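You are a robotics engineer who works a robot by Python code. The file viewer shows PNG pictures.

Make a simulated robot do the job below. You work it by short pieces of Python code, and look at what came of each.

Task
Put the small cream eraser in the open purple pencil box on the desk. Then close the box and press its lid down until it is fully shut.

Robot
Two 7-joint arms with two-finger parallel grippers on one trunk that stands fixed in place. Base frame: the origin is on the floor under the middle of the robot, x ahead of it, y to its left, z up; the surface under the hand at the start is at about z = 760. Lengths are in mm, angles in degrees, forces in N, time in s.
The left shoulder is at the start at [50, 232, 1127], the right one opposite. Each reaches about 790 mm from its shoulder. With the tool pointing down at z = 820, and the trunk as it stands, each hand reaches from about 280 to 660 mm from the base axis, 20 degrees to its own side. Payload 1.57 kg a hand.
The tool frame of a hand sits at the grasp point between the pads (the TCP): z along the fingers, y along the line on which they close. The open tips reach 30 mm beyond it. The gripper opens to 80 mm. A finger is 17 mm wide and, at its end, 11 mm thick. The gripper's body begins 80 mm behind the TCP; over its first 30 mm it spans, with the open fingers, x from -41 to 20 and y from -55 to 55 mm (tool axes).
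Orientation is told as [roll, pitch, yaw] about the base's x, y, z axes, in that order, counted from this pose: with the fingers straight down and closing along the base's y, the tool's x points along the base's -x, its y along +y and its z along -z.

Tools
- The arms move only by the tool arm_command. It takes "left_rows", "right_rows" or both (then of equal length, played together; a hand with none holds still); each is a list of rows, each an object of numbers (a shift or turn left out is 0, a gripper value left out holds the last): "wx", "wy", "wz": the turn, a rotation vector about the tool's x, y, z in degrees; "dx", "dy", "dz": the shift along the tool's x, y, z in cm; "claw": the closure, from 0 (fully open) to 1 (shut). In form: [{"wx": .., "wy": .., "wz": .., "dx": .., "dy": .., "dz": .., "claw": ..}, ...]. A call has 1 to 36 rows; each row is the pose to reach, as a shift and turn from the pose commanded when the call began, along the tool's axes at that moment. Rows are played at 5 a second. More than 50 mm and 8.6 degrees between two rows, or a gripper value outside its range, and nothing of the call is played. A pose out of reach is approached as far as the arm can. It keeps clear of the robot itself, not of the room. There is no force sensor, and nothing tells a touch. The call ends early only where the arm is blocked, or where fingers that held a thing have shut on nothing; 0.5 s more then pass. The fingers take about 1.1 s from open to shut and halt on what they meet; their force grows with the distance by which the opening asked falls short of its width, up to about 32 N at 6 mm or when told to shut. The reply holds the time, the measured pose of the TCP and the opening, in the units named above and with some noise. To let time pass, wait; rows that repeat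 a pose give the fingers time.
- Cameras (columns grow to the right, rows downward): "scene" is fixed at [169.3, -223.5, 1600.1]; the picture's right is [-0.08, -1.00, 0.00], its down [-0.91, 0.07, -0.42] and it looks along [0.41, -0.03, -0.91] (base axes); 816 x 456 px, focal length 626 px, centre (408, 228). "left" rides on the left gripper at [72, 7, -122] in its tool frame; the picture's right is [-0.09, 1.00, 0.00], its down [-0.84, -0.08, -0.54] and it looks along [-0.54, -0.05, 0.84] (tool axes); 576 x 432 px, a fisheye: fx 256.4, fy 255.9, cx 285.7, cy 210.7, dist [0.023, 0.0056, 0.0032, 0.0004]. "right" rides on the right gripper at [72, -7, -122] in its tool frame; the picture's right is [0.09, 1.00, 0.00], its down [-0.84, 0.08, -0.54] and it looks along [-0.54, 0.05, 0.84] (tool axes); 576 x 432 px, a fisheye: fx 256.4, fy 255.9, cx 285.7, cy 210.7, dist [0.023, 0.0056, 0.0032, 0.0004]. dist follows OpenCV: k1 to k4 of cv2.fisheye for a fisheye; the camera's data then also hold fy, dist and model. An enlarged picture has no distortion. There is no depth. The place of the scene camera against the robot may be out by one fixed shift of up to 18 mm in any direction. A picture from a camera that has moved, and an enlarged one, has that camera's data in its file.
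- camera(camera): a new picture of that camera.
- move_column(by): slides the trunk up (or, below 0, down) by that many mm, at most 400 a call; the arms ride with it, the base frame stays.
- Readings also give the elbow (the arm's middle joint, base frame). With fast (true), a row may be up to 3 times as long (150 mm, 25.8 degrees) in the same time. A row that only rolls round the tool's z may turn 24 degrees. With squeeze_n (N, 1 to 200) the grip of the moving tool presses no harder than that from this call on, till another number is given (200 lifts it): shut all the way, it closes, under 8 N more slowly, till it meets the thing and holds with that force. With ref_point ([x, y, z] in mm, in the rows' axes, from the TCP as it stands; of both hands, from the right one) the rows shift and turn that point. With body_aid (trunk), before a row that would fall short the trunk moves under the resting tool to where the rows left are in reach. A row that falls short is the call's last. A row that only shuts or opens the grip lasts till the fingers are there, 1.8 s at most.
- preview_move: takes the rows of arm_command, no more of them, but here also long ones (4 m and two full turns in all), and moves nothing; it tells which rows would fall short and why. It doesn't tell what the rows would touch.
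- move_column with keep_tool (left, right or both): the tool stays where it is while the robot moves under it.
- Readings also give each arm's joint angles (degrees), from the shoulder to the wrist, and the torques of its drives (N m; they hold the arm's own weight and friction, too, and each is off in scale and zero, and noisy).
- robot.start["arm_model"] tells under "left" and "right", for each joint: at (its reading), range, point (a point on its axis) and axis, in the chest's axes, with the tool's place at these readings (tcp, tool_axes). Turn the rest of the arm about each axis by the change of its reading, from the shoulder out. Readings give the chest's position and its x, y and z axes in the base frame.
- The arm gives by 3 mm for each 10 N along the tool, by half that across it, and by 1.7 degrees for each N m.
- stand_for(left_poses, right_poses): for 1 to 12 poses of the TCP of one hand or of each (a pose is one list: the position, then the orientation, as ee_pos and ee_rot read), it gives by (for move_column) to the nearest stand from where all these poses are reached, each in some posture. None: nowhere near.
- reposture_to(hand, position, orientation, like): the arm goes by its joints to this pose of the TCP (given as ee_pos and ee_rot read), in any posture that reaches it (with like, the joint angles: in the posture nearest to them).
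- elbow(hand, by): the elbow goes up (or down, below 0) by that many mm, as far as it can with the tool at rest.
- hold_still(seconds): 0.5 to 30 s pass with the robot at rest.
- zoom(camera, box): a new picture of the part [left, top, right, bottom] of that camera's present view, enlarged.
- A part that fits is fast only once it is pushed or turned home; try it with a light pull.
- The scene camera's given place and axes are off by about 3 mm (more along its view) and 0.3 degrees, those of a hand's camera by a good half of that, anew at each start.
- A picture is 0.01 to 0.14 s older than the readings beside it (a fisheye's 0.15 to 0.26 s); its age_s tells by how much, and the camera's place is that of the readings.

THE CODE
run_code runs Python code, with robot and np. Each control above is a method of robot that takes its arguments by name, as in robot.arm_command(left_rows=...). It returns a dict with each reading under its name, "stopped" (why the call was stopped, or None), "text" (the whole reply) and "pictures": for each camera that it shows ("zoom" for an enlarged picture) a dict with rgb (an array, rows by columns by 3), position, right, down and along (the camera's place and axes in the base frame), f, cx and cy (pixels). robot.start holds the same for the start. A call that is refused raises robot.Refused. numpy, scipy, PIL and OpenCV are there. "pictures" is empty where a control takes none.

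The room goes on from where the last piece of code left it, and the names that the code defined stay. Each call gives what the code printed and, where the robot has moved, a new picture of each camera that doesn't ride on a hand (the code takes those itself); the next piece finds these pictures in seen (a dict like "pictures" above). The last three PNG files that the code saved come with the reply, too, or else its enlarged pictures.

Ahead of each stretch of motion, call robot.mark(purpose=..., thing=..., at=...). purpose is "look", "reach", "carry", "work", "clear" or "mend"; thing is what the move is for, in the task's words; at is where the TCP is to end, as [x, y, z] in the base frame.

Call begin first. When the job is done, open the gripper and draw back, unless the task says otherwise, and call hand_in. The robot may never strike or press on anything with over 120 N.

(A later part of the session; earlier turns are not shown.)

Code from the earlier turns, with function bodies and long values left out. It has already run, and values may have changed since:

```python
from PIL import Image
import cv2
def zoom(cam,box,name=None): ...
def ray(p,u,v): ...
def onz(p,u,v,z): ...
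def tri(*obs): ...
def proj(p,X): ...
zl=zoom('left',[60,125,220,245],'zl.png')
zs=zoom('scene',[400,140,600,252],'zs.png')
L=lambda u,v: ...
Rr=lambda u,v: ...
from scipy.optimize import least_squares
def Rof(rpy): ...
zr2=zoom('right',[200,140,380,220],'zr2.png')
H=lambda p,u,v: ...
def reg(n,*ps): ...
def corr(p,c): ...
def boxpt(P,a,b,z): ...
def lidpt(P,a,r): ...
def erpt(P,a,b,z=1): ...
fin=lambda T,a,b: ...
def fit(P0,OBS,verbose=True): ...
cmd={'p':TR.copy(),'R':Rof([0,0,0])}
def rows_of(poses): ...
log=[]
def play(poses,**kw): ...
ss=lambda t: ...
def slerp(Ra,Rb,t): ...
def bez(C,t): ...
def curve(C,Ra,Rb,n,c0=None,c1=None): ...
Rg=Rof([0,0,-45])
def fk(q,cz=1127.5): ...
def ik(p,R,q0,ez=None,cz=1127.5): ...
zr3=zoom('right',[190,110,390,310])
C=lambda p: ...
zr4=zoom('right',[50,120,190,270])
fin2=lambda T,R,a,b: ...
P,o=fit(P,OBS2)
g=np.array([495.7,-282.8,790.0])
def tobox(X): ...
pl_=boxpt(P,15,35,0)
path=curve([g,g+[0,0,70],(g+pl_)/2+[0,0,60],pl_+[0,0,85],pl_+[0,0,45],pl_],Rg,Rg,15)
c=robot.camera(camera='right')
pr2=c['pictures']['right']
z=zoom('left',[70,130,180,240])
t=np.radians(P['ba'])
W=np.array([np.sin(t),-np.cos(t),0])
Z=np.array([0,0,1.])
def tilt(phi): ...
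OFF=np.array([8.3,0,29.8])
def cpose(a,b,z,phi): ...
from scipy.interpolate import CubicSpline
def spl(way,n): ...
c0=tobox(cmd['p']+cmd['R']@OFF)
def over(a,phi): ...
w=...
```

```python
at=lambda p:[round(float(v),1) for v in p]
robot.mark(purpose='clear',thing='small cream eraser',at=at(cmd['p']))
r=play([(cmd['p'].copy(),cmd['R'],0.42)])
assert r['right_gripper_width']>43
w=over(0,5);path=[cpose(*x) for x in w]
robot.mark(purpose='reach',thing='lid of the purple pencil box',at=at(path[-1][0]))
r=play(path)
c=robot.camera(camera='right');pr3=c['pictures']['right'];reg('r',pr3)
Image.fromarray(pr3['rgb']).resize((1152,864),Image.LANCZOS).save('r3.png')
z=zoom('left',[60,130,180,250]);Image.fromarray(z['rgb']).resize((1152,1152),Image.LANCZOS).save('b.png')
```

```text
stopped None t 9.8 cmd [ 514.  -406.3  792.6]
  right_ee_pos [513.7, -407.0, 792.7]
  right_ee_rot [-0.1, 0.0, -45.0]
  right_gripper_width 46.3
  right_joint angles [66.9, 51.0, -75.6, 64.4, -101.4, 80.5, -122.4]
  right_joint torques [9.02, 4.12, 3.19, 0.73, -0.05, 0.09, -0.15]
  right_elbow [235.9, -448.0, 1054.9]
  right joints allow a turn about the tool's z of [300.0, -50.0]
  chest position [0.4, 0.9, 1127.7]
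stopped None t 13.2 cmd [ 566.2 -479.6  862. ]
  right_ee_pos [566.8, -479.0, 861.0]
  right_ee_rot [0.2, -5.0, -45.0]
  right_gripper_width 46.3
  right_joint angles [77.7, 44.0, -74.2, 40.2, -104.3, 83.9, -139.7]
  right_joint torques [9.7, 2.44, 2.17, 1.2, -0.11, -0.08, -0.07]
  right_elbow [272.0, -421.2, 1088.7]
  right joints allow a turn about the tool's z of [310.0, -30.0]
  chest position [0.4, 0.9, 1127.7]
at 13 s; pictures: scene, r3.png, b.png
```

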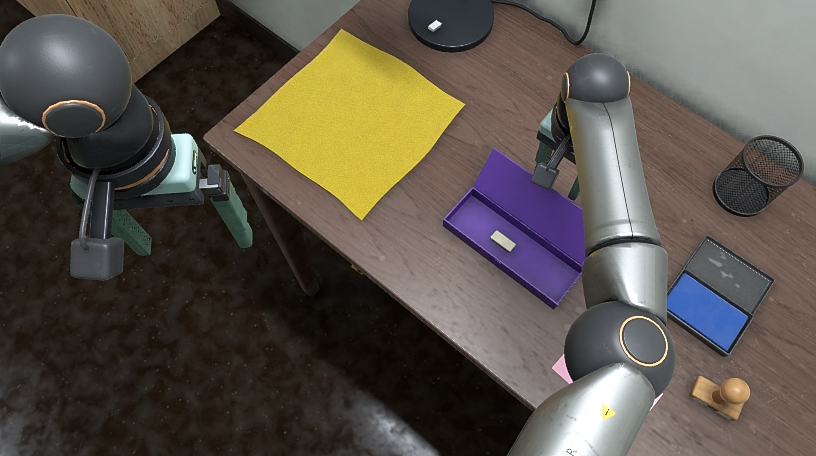

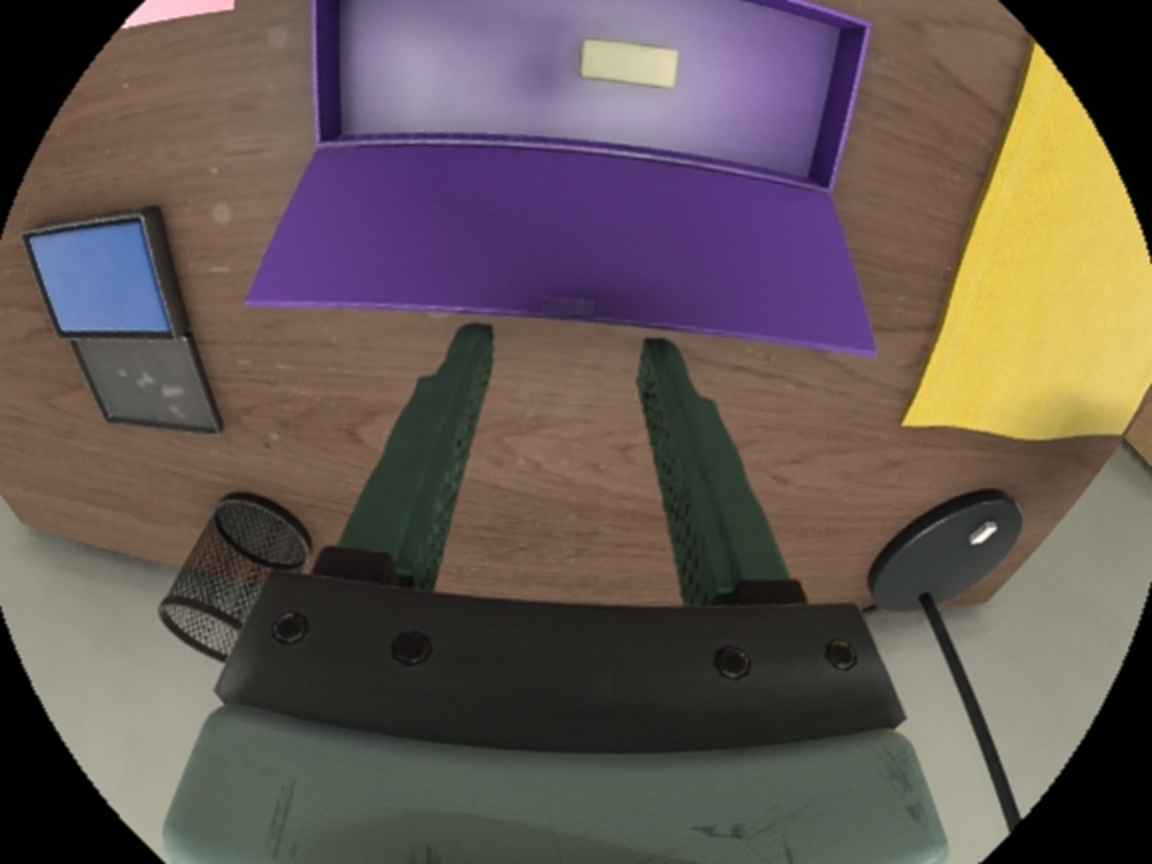

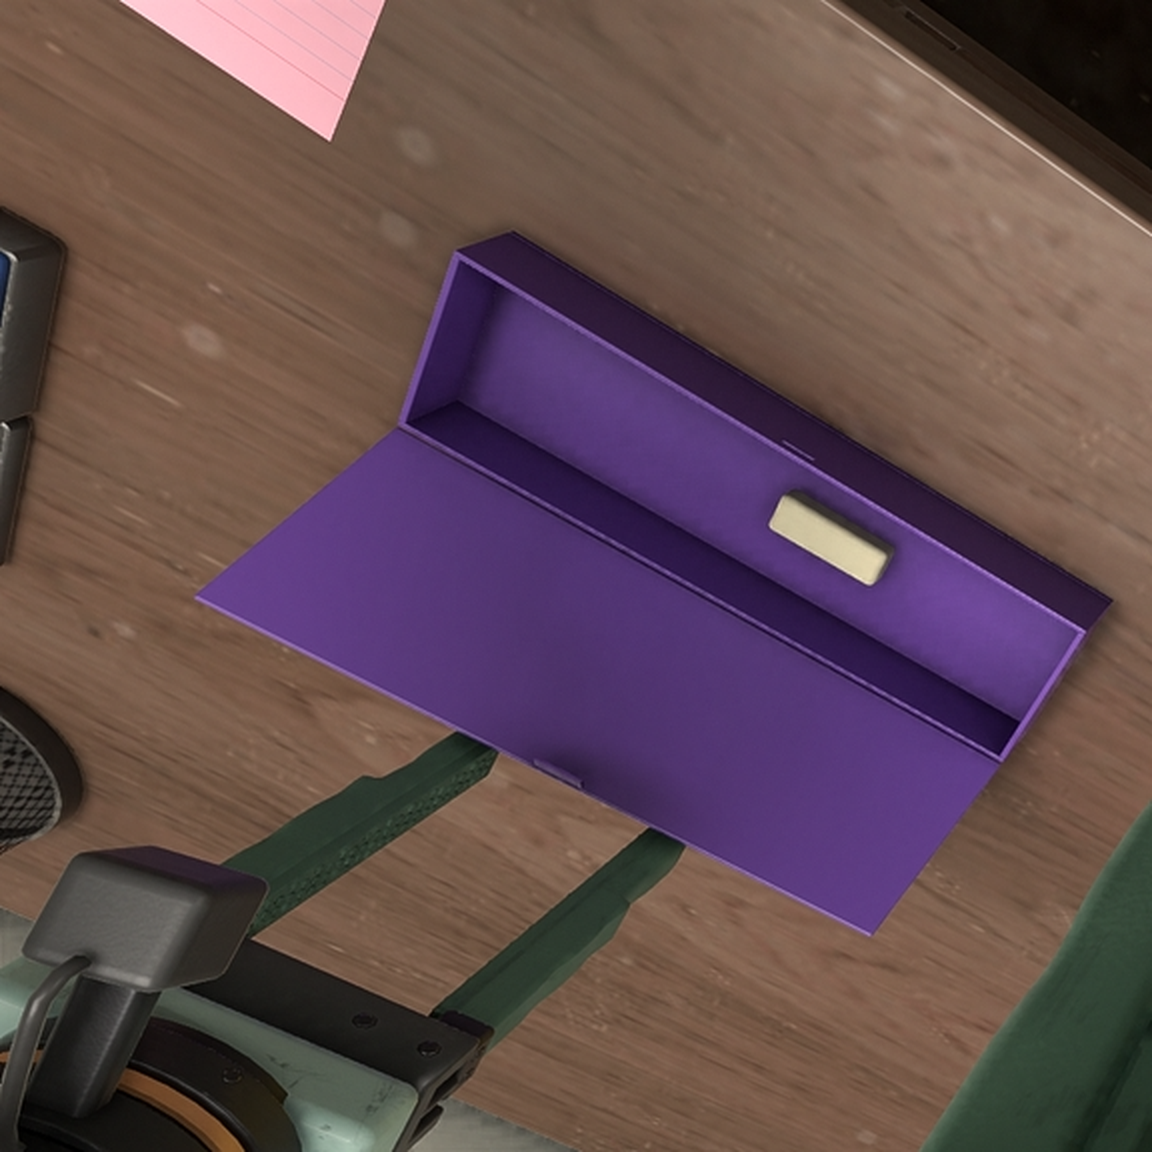

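```python
def arc(th,r,phi):
    t=np.radians(th);return [0,70-r*np.cos(t)+2*np.sin(t),23.6+r*np.sin(t)+2*np.cos(t),phi]
way=[[0,118,72,5],[0,108,74.5,4.6],[0,92,81,3.8],[0,73.3,84,2.8],arc(75,61,2),arc(60,61.5,1.3)]
w=spl(way,10);print(w.round(1))
path=[cpose(*x) for x in w]
pv=robot.preview_move(right_rows=rows_of(path))['text'];assert 'every row' in pv
robot.mark(purpose='work',thing='lid of the purple pencil box',at=at(path[-1][0]))
r=play(path)
c=robot.camera(camera='right');pr4=c['pictures']['right'];reg('r',pr4)
Image.fromarray(pr4['rgb']).resize((1152,864),Image.LANCZOS).save('r4.png')
zl5=zoom('left',[60,130,180,250]);reg('l',zl5);Image.fromarray(zl5['rgb']).resize((1152,1152),Image.LANCZOS).save('b.png')
```

```text
[[  0.  115.8  72.5   4.9]
 [  0.  109.9  73.9   4.7]
 [  0.  101.6  77.1   4.3]
 [  0.   91.5  81.1   3.8]
 [  0.   80.   83.5   3.1]
 [  0.   68.1  84.1   2.5]
 [  0.   57.3  83.3   2.1]
 [  0.   48.8  80.9   1.7]
 [  0.   43.1  78.7   1.4]
 [  0.   41.   77.9   1.3]]
stopped None t 15.5 cmd [ 513.1 -426.6  867.4]
  right_ee_pos [513.3, -426.8, 868.2]
  right_ee_rot [-0.3, -1.2, -44.9]
  right_gripper_width 46.3
  right_joint angles [73.8, 55.4, -73.3, 68.8, -100.9, 89.1, -122.9]
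  right_joint torques [8.58, 4.04, 3.44, 1.2, 0.01, -0.05, -0.04]
  right_elbow [226.3, -460.5, 1081.2]
  right joints allow a turn about the tool's z of [300.0, -50.0]
  chest position [0.4, 0.9, 1127.7]
at 16 s; pictures: scene, r4.png, b.png
```

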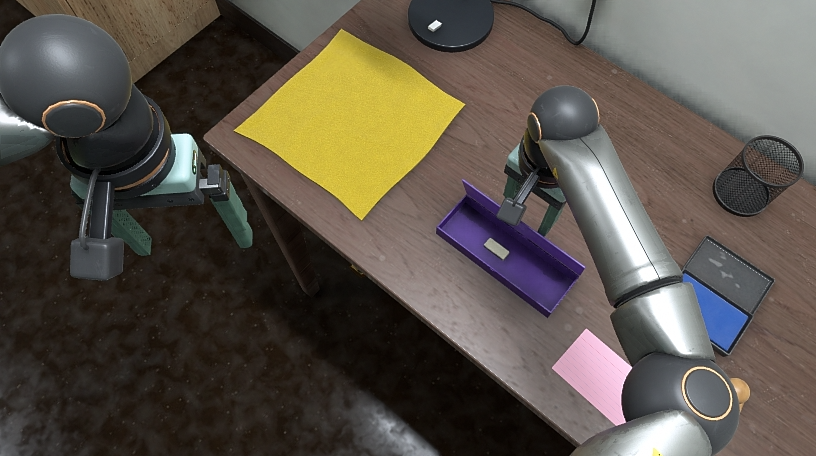

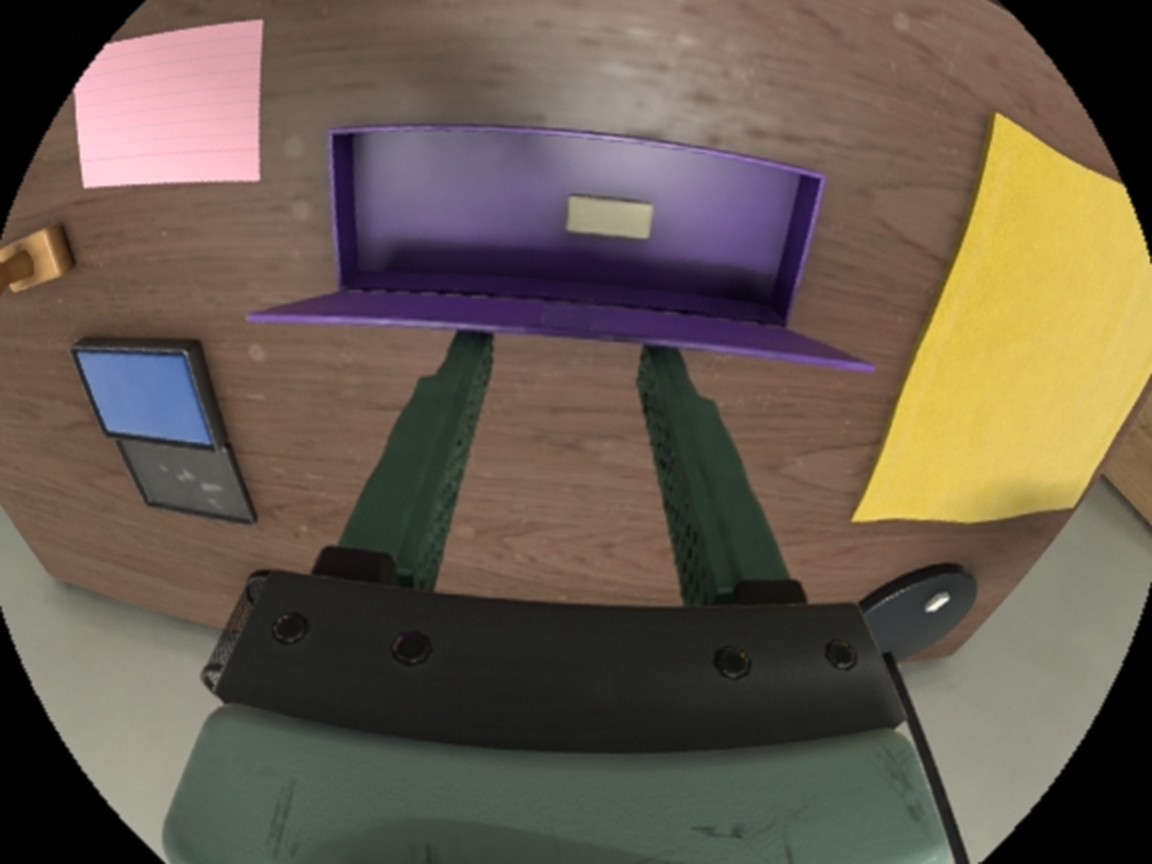

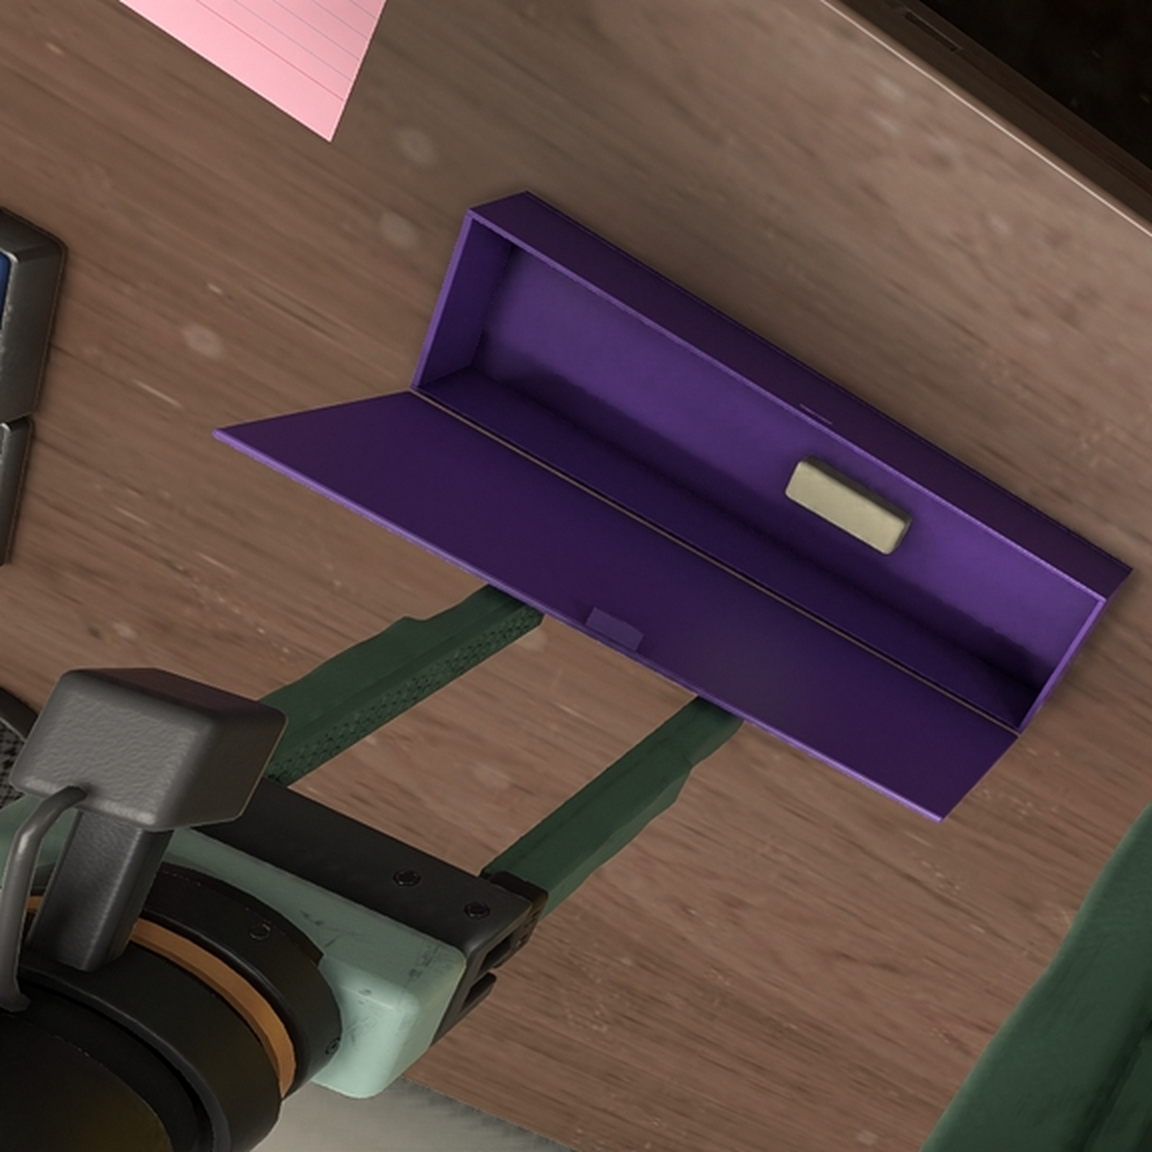

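```python
Pold=dict(P)
def refit(obs,keys=('bx','by','ba','la')):
    cc={id(p):C(p) for f,ob in obs for p,u,v in ob}
    def res(x):
        Q=dict(P);Q.update(zip(keys,x))
        return np.concatenate([proj(cc[id(p)],f(Q))[0]-[u,v] for f,ob in obs for p,u,v in ob])
    o=least_squares(res,[P[k] for k in keys]);print(dict(zip(keys,o.x.round(2))),o.fun.round(1))
    return dict(zip(keys,o.x))
obs=[(lambda P:boxpt(P,100,0,P['bh']),[H(zl5,1107,599),H(pr4,824,174)]),
(lambda P:boxpt(P,100,0,0),[H(zl5,1133,569)]),
(lambda P:boxpt(P,-100,0,0),[H(zl5,527,191)]),
(lambda P:boxpt(P,-100,0,P['bh']),[H(zl5,470,209),H(pr4,329,129)]),
(lambda P:boxpt(P,-100,70,P['bh']),[H(zl5,411,388)]),
(lambda P:boxpt(P,100,70,P['bh']),[H(zl5,1021,733)]),
(lambda P:lidpt(P,100,P['ll']),[H(zl5,943,819),H(pr4,874,368)]),
(lambda P:lidpt(P,-100,P['ll']),[H(zl5,216,430),H(pr4,249,316)])]
n=refit(obs);print('shift',tobox([n['bx'],n['by'],P['zt']]))
P.update(n)
c0=tobox(cmd['p']+cmd['R']@OFF);print(c0,np.hypot(70-c0[1],c0[2]-23.6),np.degrees(np.arctan2(c0[2]-23.6,70-c0[1])))
for a,b in (((943,819),(874,368)),((216,430),(249,316))):
    print(tobox(tri((C(zl5),)+H(zl5,*a)[1:],(C(pr4),)+H(pr4,*b)[1:])[0]))
```

```text
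{'bx': np.float64(467.1), 'by': np.float64(-381.07), 'ba': np.float64(45.25), 'la': np.float64(75.81)} [ 0.2 -0.1  3.2  1.9  0.4 -0.5 -0.5 -1.  -1.3 -1.   0.2  1.  -1.  -0.3
  0.   0.4  1.1 -1.2  2.3  1.8  0.3 -2.   0.7  2.2]
shift [ -0.24132838 -16.07732811   0.        ]
[ 0.08259554 57.05982948 77.86056233] 55.782225105970085 76.58652998971468
[99.37929319 52.85267668 92.803608  ]
[-96.61405771  48.60457099  98.603608  ]
at 16 s; pictures: none, as the robot has not moved
```

```python
n=10;w=[]
for i in range(1,n+1):
    e=ss(i/n);th=74.5+(8-74.5)*e
    w.append(arc(th,55.7-1.2*min(1,e*4),1.3*(1-e)))
print(np.round(w,1))
path=[cpose(*x) for x in w]
pv=robot.preview_move(right_rows=rows_of(path))['text'];assert 'every row' in pv
robot.mark(purpose='work',thing='lid of the purple pencil box',at=at(path[-1][0]))
r=play(path)
c=robot.camera(camera='right');pr5=c['pictures']['right'];reg('r',pr5)
Image.fromarray(pr5['rgb']).resize((1152,864),Image.LANCZOS).save('r5.png')
zl6=zoom('left',[85,120,185,220]);reg('l',zl6);Image.fromarray(zl6['rgb']).resize((1152,1152),Image.LANCZOS).save('b.png')
zs6=zoom('scene',[420,205,556,281],'c.png');reg('s',zs6)
```

```text
[[ 0.  55.3 77.2  1.3]
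 [ 0.  50.8 75.4  1.2]
 [ 0.  44.5 72.   1. ]
 [ 0.  37.3 67.3  0.8]
 [ 0.  30.3 61.   0.6]
 [ 0.  24.5 53.7  0.5]
 [ 0.  20.4 46.2  0.3]
 [ 0.  17.9 39.6  0.1]
 [ 0.  16.6 34.9  0. ]
 [ 0.  16.3 33.2  0. ]]
stopped None t 17.9 cmd [ 484.6 -398.4  822.6]
  right_ee_pos [484.8, -398.5, 822.5]
  right_ee_rot [0.0, -0.1, -44.9]
  right_gripper_width 46.3
  right_joint angles [67.3, 58.1, -74.4, 78.0, -100.8, 83.8, -116.3]
  right_joint torques [8.16, 3.85, 3.55, 0.62, -0.03, -0.06, -0.13]
  right_elbow [211.9, -473.6, 1066.3]
  right joints allow a turn about the tool's z of [290.0, -50.0]
  chest position [0.4, 0.9, 1127.7]
at 18 s; pictures: scene, r5.png, b.png, c.png
```

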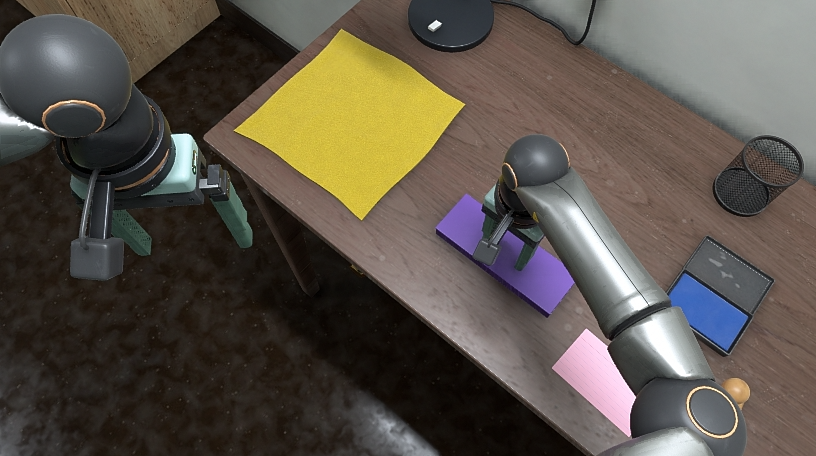

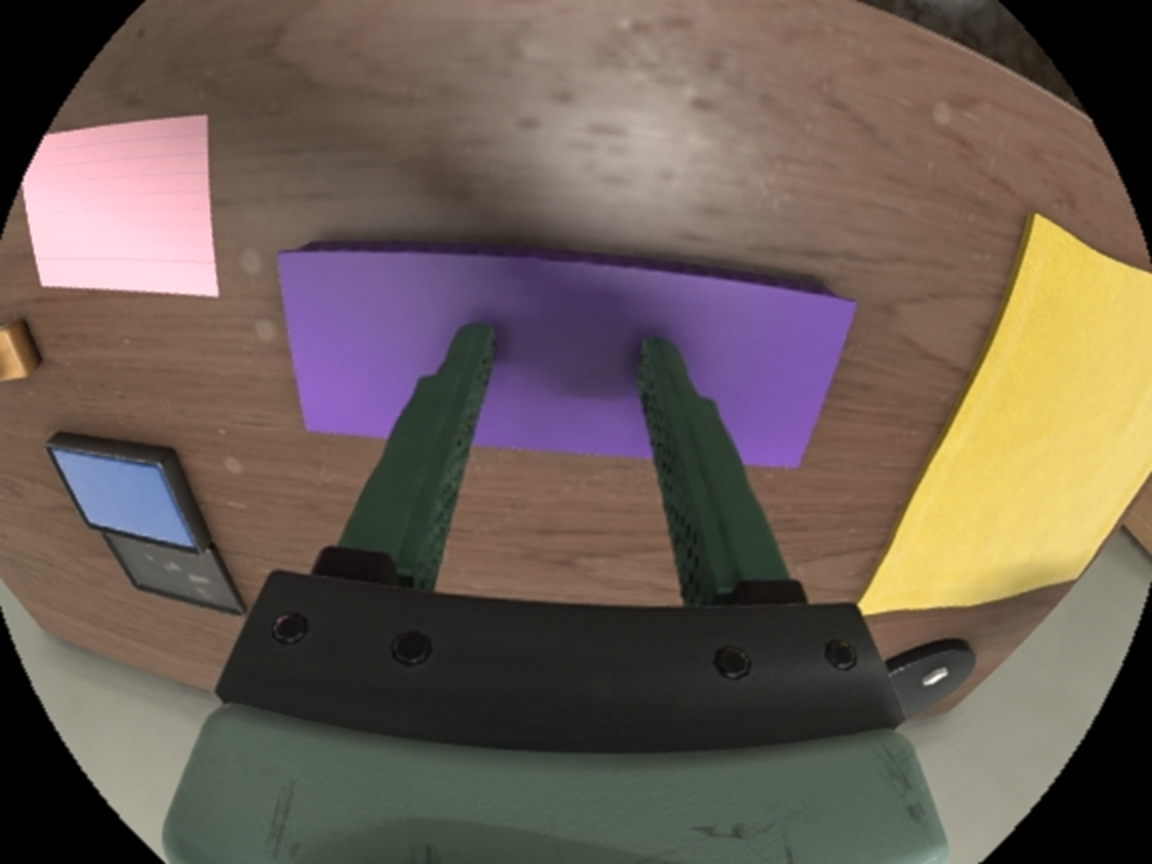

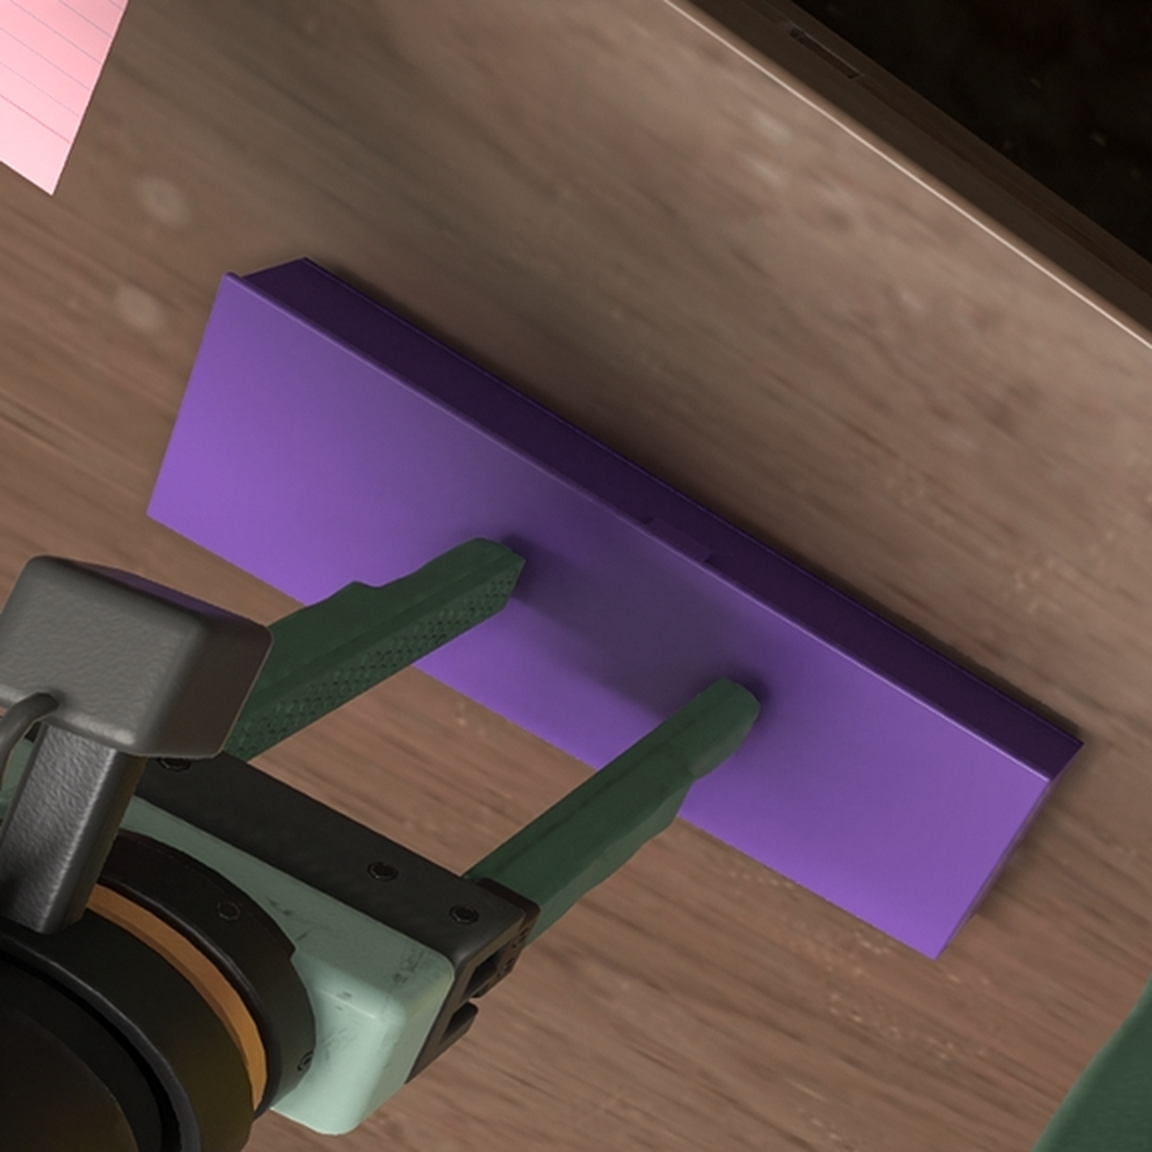

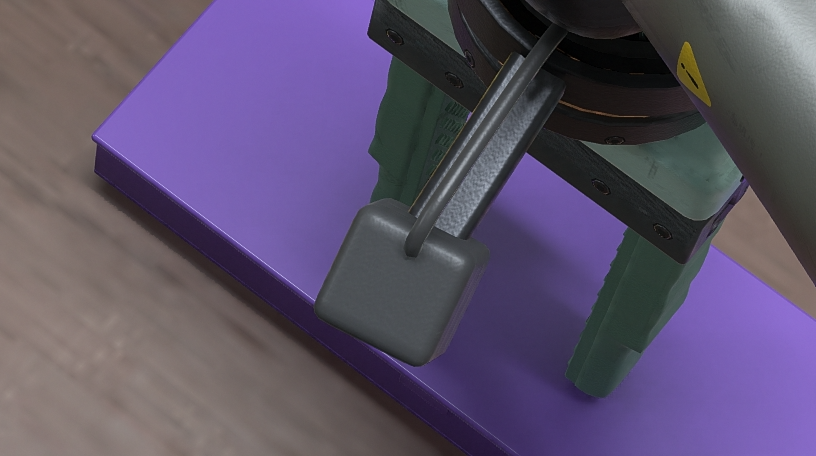

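```python
def T3(*o): 
    X,e=tri(*[(C(p),u,v) for p,u,v in o]);return tobox(X).round(1),e
print('lid FL',T3(H(zl6,1047,782),H(pr5,856,301),(zs6,92,137)))
print('lid FR',T3(H(zl6,226,273),H(pr5,277,253)))
print('lid BL',T3(H(zl6,936,960),H(pr5,798,467)))
print('lid BR',T3(H(zl6,147,513),H(pr5,306,430)))
print('bot FL',T3(H(zl6,1083,742),(zs6,95,172)))
za=zoom('left',[96,128,132,164]);zb=zoom('scene',[530,295,576,321]);zc=zoom('left',[122,146,158,182])
reg('l',za,zc);reg('s',zb)
pre=(za,zb,zc)
def gam(im): return (255*(im/255.)**.6).astype(np.uint8)
Image.fromarray(gam(np.hstack([za['rgb'],zc['rgb']]))).save('a.png');Image.fromarray(gam(zb['rgb'])).save('b.png')
```

```text
lid FL (array([99.1, -2.8, 25.6]), [1.6, 1.8, 0.5])
lid FR (array([-98.5,  -5. ,  29.7]), [0.9, 0.9])
lid BL (array([99.9, 70.8, 23.8]), [0.8, 0.8])
lid BR (array([-92.7,  57.2,  40.4]), [0.6, 0.6])
bot FL (array([99.7,  0. ,  0.1]), [0.0, 0.0])
at 18 s; pictures: a.png, b.png
```

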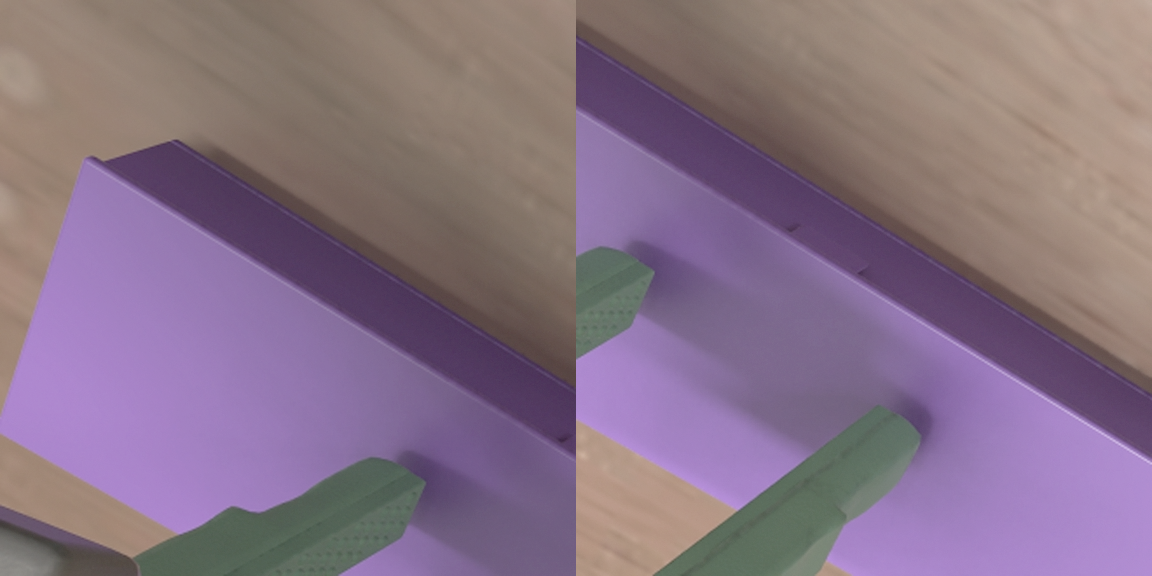

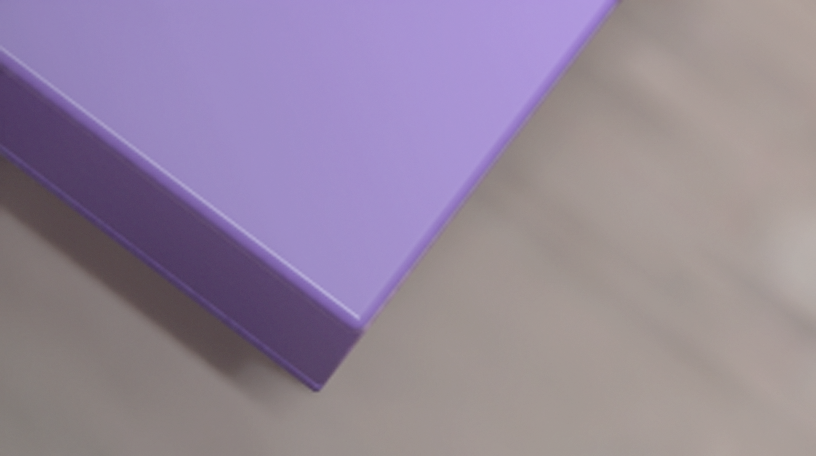

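```python
w=[[0,13.5,32.3,0],[0,9.5,30.3,0],[0,8,27,0],[0,8,23.5,0],[0,8,20.8,0],[0,8,19.5,0]]
path=[cpose(*x) for x in w]
robot.mark(purpose='work',thing='lid of the purple pencil box',at=at(path[-1][0]))
r=play(path)
print('tip',tobox(np.array(r['right_ee_pos'])+Rof(r['right_ee_rot'])@OFF))
def shots():
    o=(zoom('left',[96,128,132,164]),zoom('scene',[530,295,576,321]),zoom('left',[122,146,158,182]))
    reg('l',o[0],o[2]);reg('s',o[1]);return o
def cmpimg(A,B):
    Image.fromarray(gam(np.vstack([np.hstack([X[0]['rgb'],X[2]['rgb']]) for X in (A,B)]))).save('a.png')
    Image.fromarray(gam(np.vstack([A[1]['rgb'],B[1]['rgb']]))).save('b.png')
pressed=shots();cmpimg(pre,pressed)
```

```text
stopped None t 19.2 cmd [ 478.7 -392.6  808.9]
  right_ee_pos [478.8, -393.9, 817.7]
  right_ee_rot [0.0, -0.2, -44.9]
  right_gripper_width 46.3
  right_joint angles [66.2, 58.7, -74.5, 80.3, -101.2, 82.9, -114.6]
  right_joint torques [4.21, 1.86, 1.43, 0.03, -0.17, -1.15, -0.1]
  right_elbow [205.6, -472.5, 1064.6]
  right joints allow a turn about the tool's z of [290.0, -50.0]
  chest position [-1.9, 0.3, 1126.5]
tip [-0.85469847  9.14712543 28.27481714]
at 19 s; pictures: scene, a.png, b.png
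```

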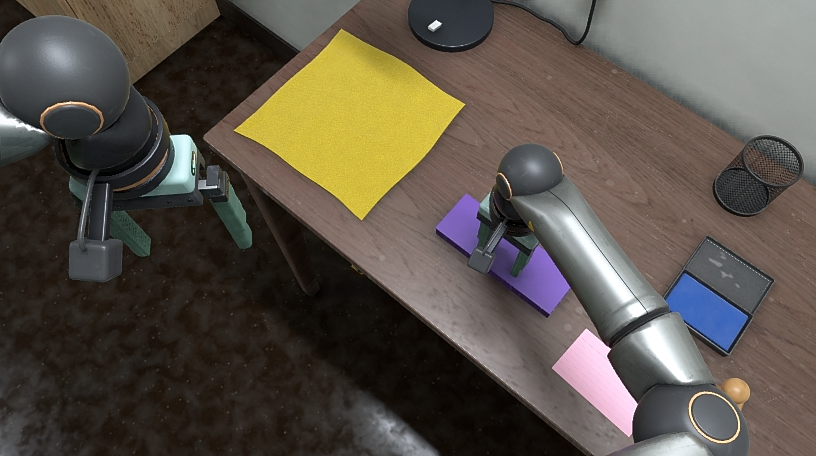

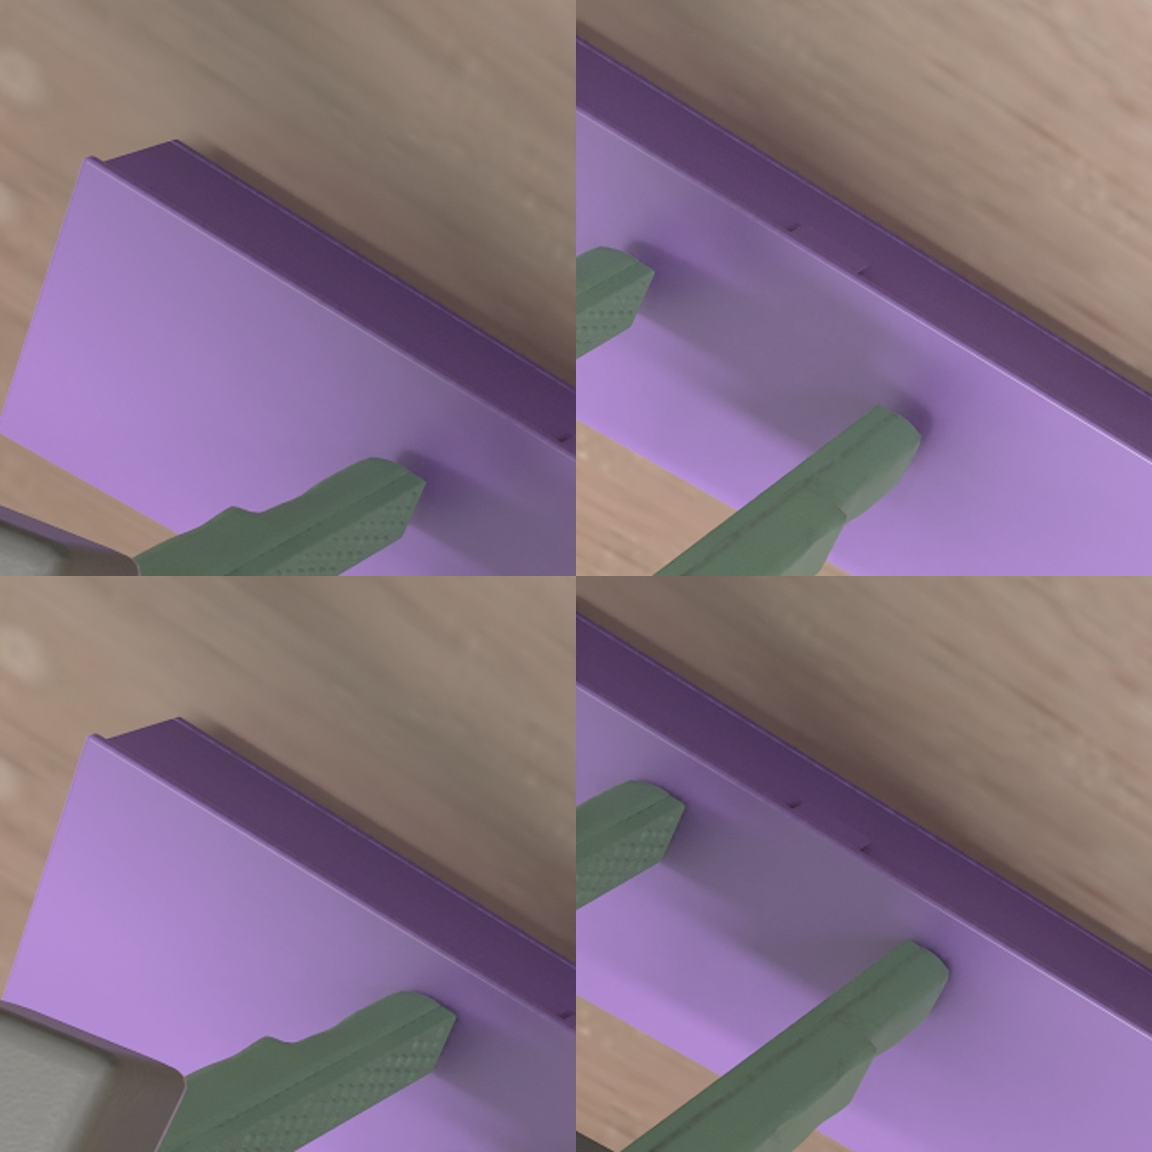

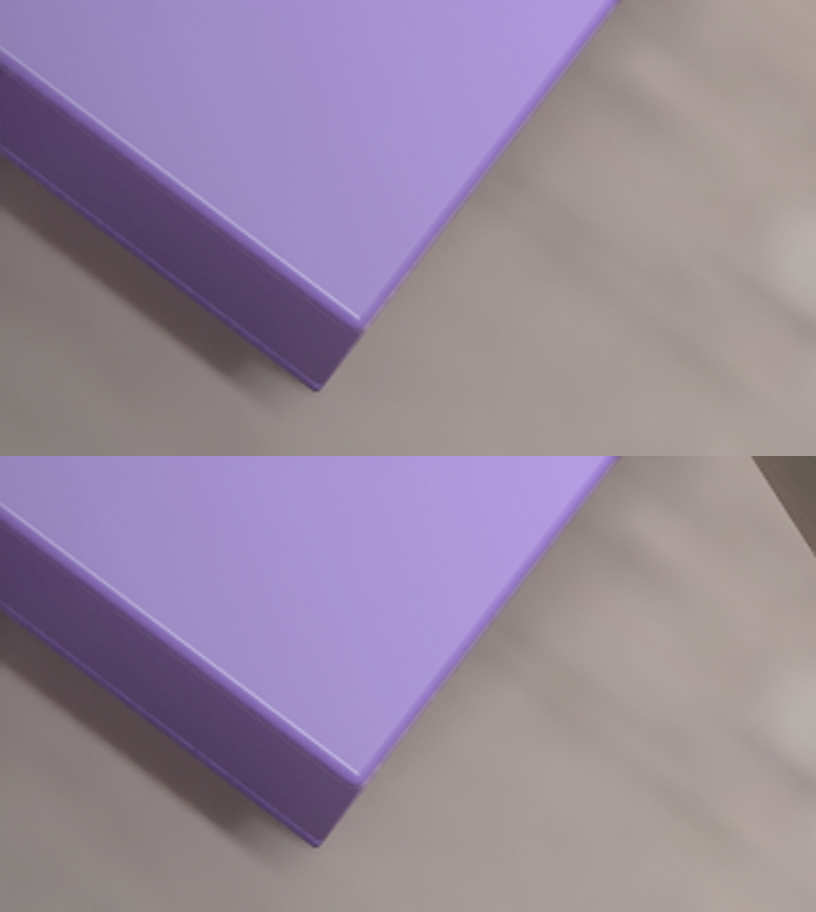

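```python
def ona(o,a):
    p,u,v=o;O,d=ray(C(p),u,v);O2=tobox(O);d2=tobox(O+d)-O2;return (O2+d2*(a-O2[0])/d2[0]).round(2)
print('rim FR',ona(H(zl5,470,209),-100),'rim BR',ona(H(zl5,411,388),-100),'bot',ona(H(zl5,527,191),-100))
print('lid FR',ona(H(zl6,226,273),-100),'lid BR',ona(H(zl6,147,513),-100),'bot',ona(H(zl6,305,257),-100))
for uv in ((86,158),(91,156),(104,161),(177,139),(0,413)): print(uv,ona((za,)+uv,-100))
def force(r,r0):
    q=np.array(r['right_joint angles']);J=np.zeros((6,7));p0,B0,_=fk(q);p0=p0+B0[:,2]*30
    for i in range(7):
        d=q.copy();d[i]+=.01;p,B,_=fk(d);J[:3,i]=(p+B[:,2]*30-p0)/1000/np.radians(.01)
    dt=np.array(r['right_joint torques'])-np.array(r0['right_joint torques'])
    return np.linalg.lstsq(J[:3].T,dt,rcond=None)[0].round(1)
rfree=log[-2]
print(force(log[-1],rfree))
zs7=zoom('scene',[425,188,525,244]);reg('s',zs7);Image.fromarray(gam(zs7['rgb'])).resize((1632,912),Image.LANCZOS).save('a.png')
zr7=zoom('right',[250,125,320,195]);reg('r',zr7);Image.fromarray(gam(zr7['rgb'])).resize((1152,1152),Image.LANCZOS).save('b.png')
zr8=zoom('right',[120,110,180,170]);zr9=zoom('right',[385,130,445,190]);reg('r',zr8,zr9);Image.fromarray(gam(np.hstack([zr8['rgb'],zr9['rgb']]))).save('c.png')
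```

```text
rim FR [-100.      1.27   22.02] rim BR [-100.     70.88   22.4 ] bot [-100.      1.13   -0.91]
lid FR [-100.     -2.05   24.97] lid BR [-100.     69.95   25.53] bot [-100.      0.57   -0.61]
(86, 158) [-100.     -1.77   24.97]
(91, 156) [-100.    -1.9   23.7]
(104, 161) [-100.      0.59   19.39]
(177, 139) [-100.      0.75   -0.98]
(0, 413) [-100.     65.18   26.13]
[  4.6   1.  -12.5]
at 19 s; pictures: a.png, b.png, c.png
```

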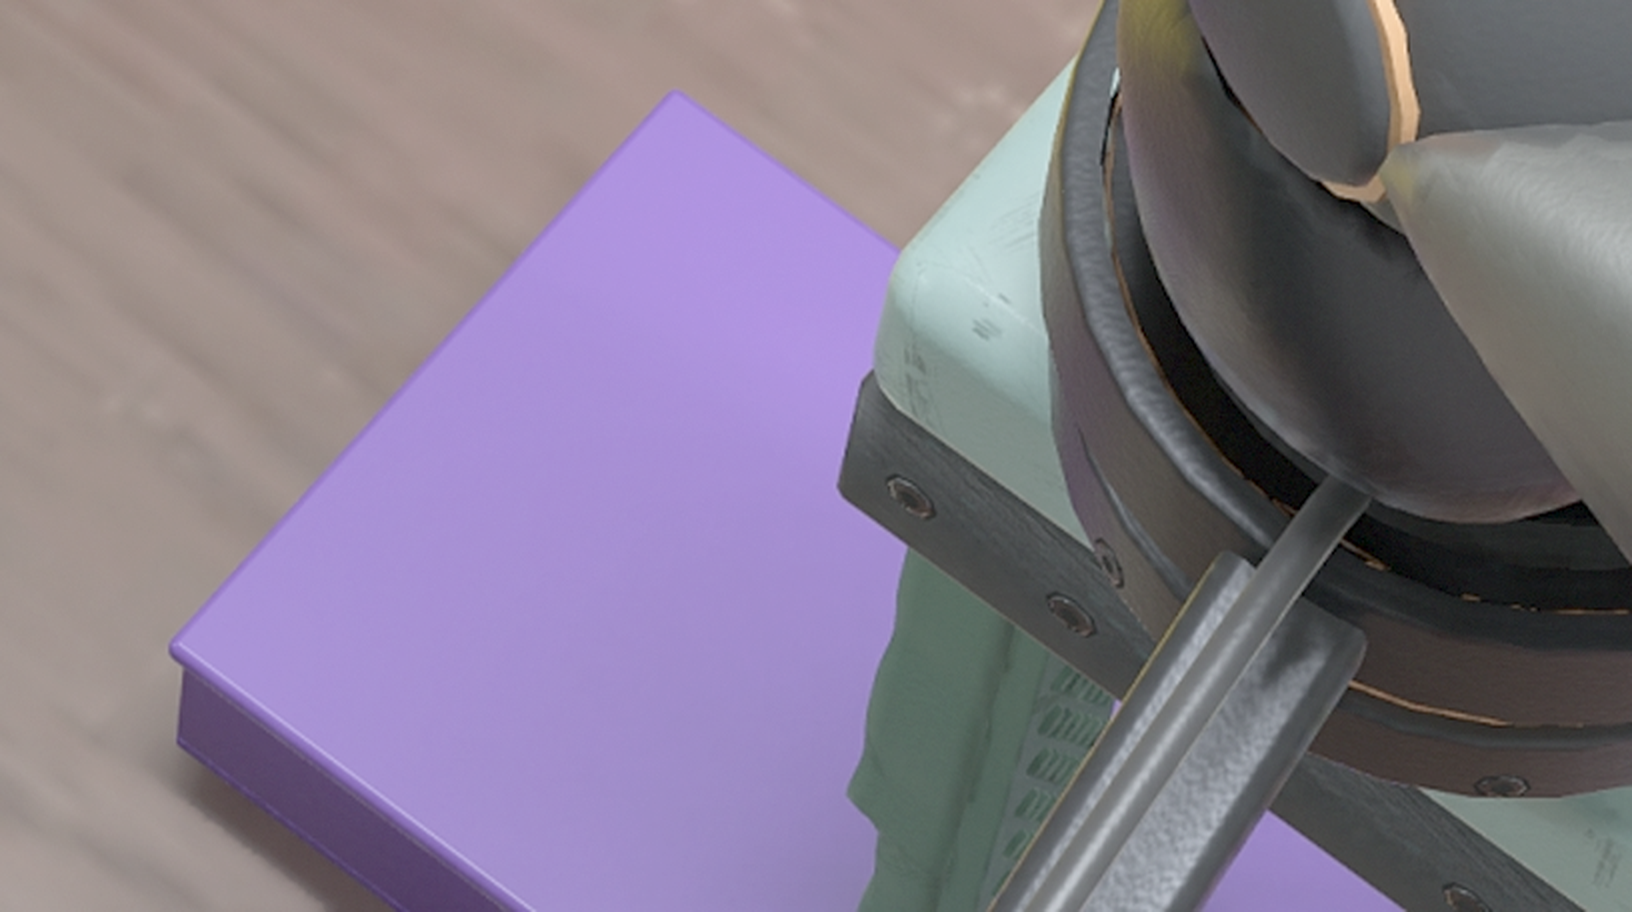

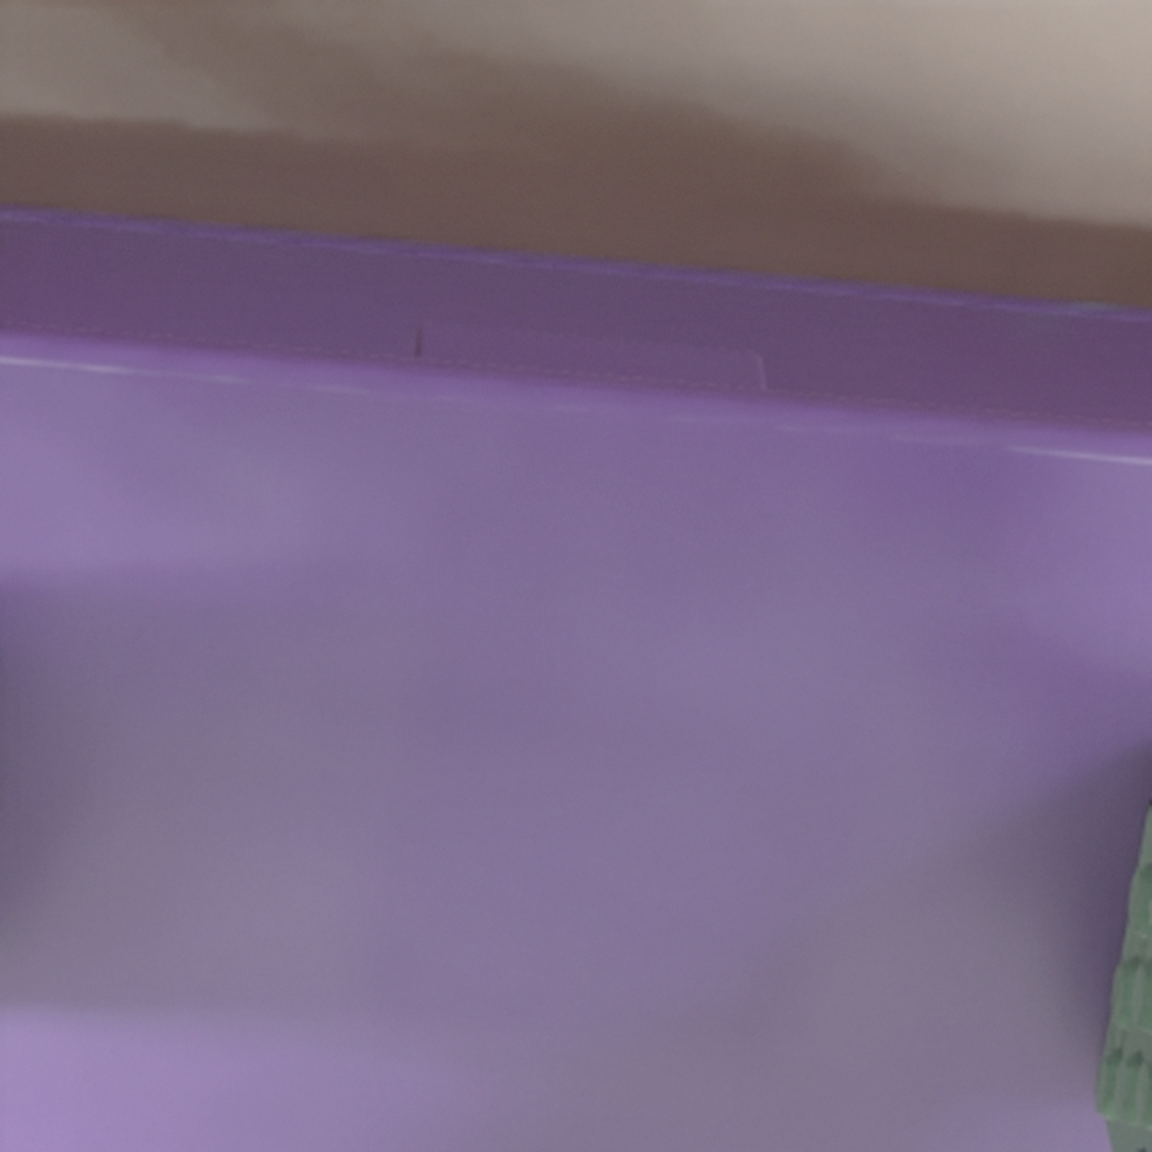

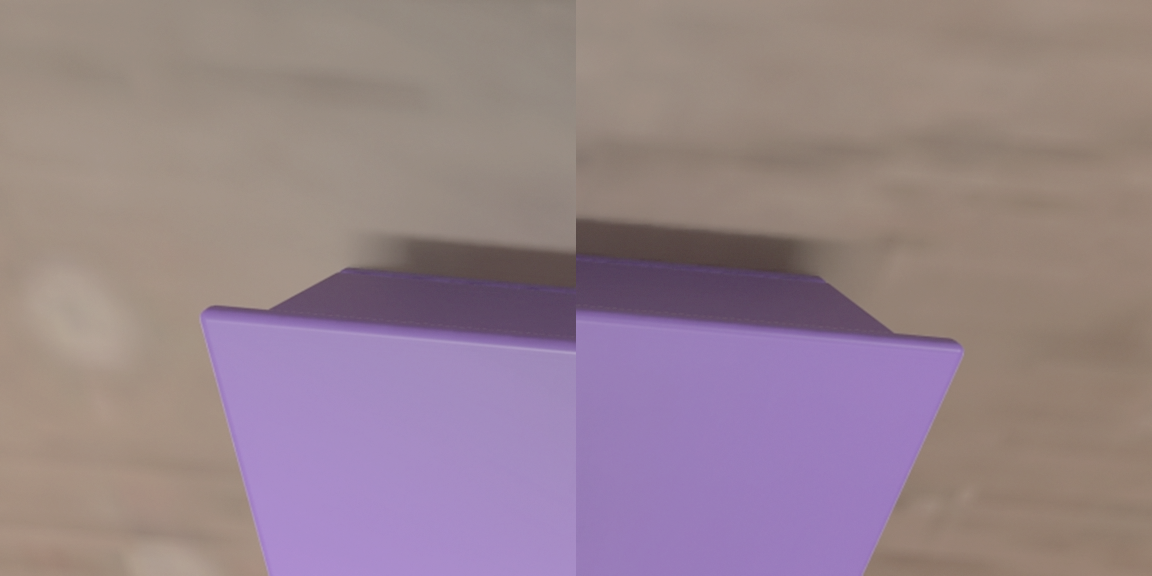

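```python
pr6=robot.camera(camera='right')['pictures']['right'];reg('r',pr6)
uv=proj(C(pr6),[boxpt(P,-100,70,26),boxpt(P,100,70,26)]);print(uv)
zz=[zoom('right',[int(u-25),int(v-25),int(u+25),int(v+25)]) for u,v in uv];reg('r',*zz)
Image.fromarray(gam(np.hstack([z['rgb'] for z in zz]))).save('c.png')
def edge(p,rows,side):
    im=cv2.GaussianBlur(p['rgb'].astype(float),(0,0),1);m=(im[...,2]-im[...,1]);out=[]
    for v in rows:
        th=(m[v].max()+m[v].min())/2
        if m[v].max()<30: continue
        xs=np.where(m[v]>th)[0];out.append((xs[0]-.5 if side<0 else xs[-1]+.5,v))
    return out
for p,rows,sd in ((zr8,range(335,570,55),-1),(zz[0],range(20,270,55),-1),(zr9,range(365,570,50),1),(zz[1],range(20,270,55),1)):
    print(sd,[tuple(map(float,ona((p,u,v),100*sd)[1:].round(1))) for u,v in edge(p,rows,sd)])
```

```text
[[153.95726229 230.29426478]
 [398.36693923 247.61504077]]
-1 [(-1.9, 26.3), (3.2, 26.3), (8.5, 26.2), (14.0, 26.2), (19.7, 26.2)]
-1 [(43.0, 26.3), (48.3, 26.3), (53.7, 26.3), (59.4, 26.3), (65.2, 26.3)]
1 [(-1.8, 25.0), (3.2, 25.0), (8.3, 25.0), (13.6, 25.0), (19.0, 25.0)]
1 [(41.1, 24.9), (47.0, 24.9), (53.0, 24.9), (59.3, 24.9), (65.8, 25.0)]
at 19 s; pictures: c.png
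```

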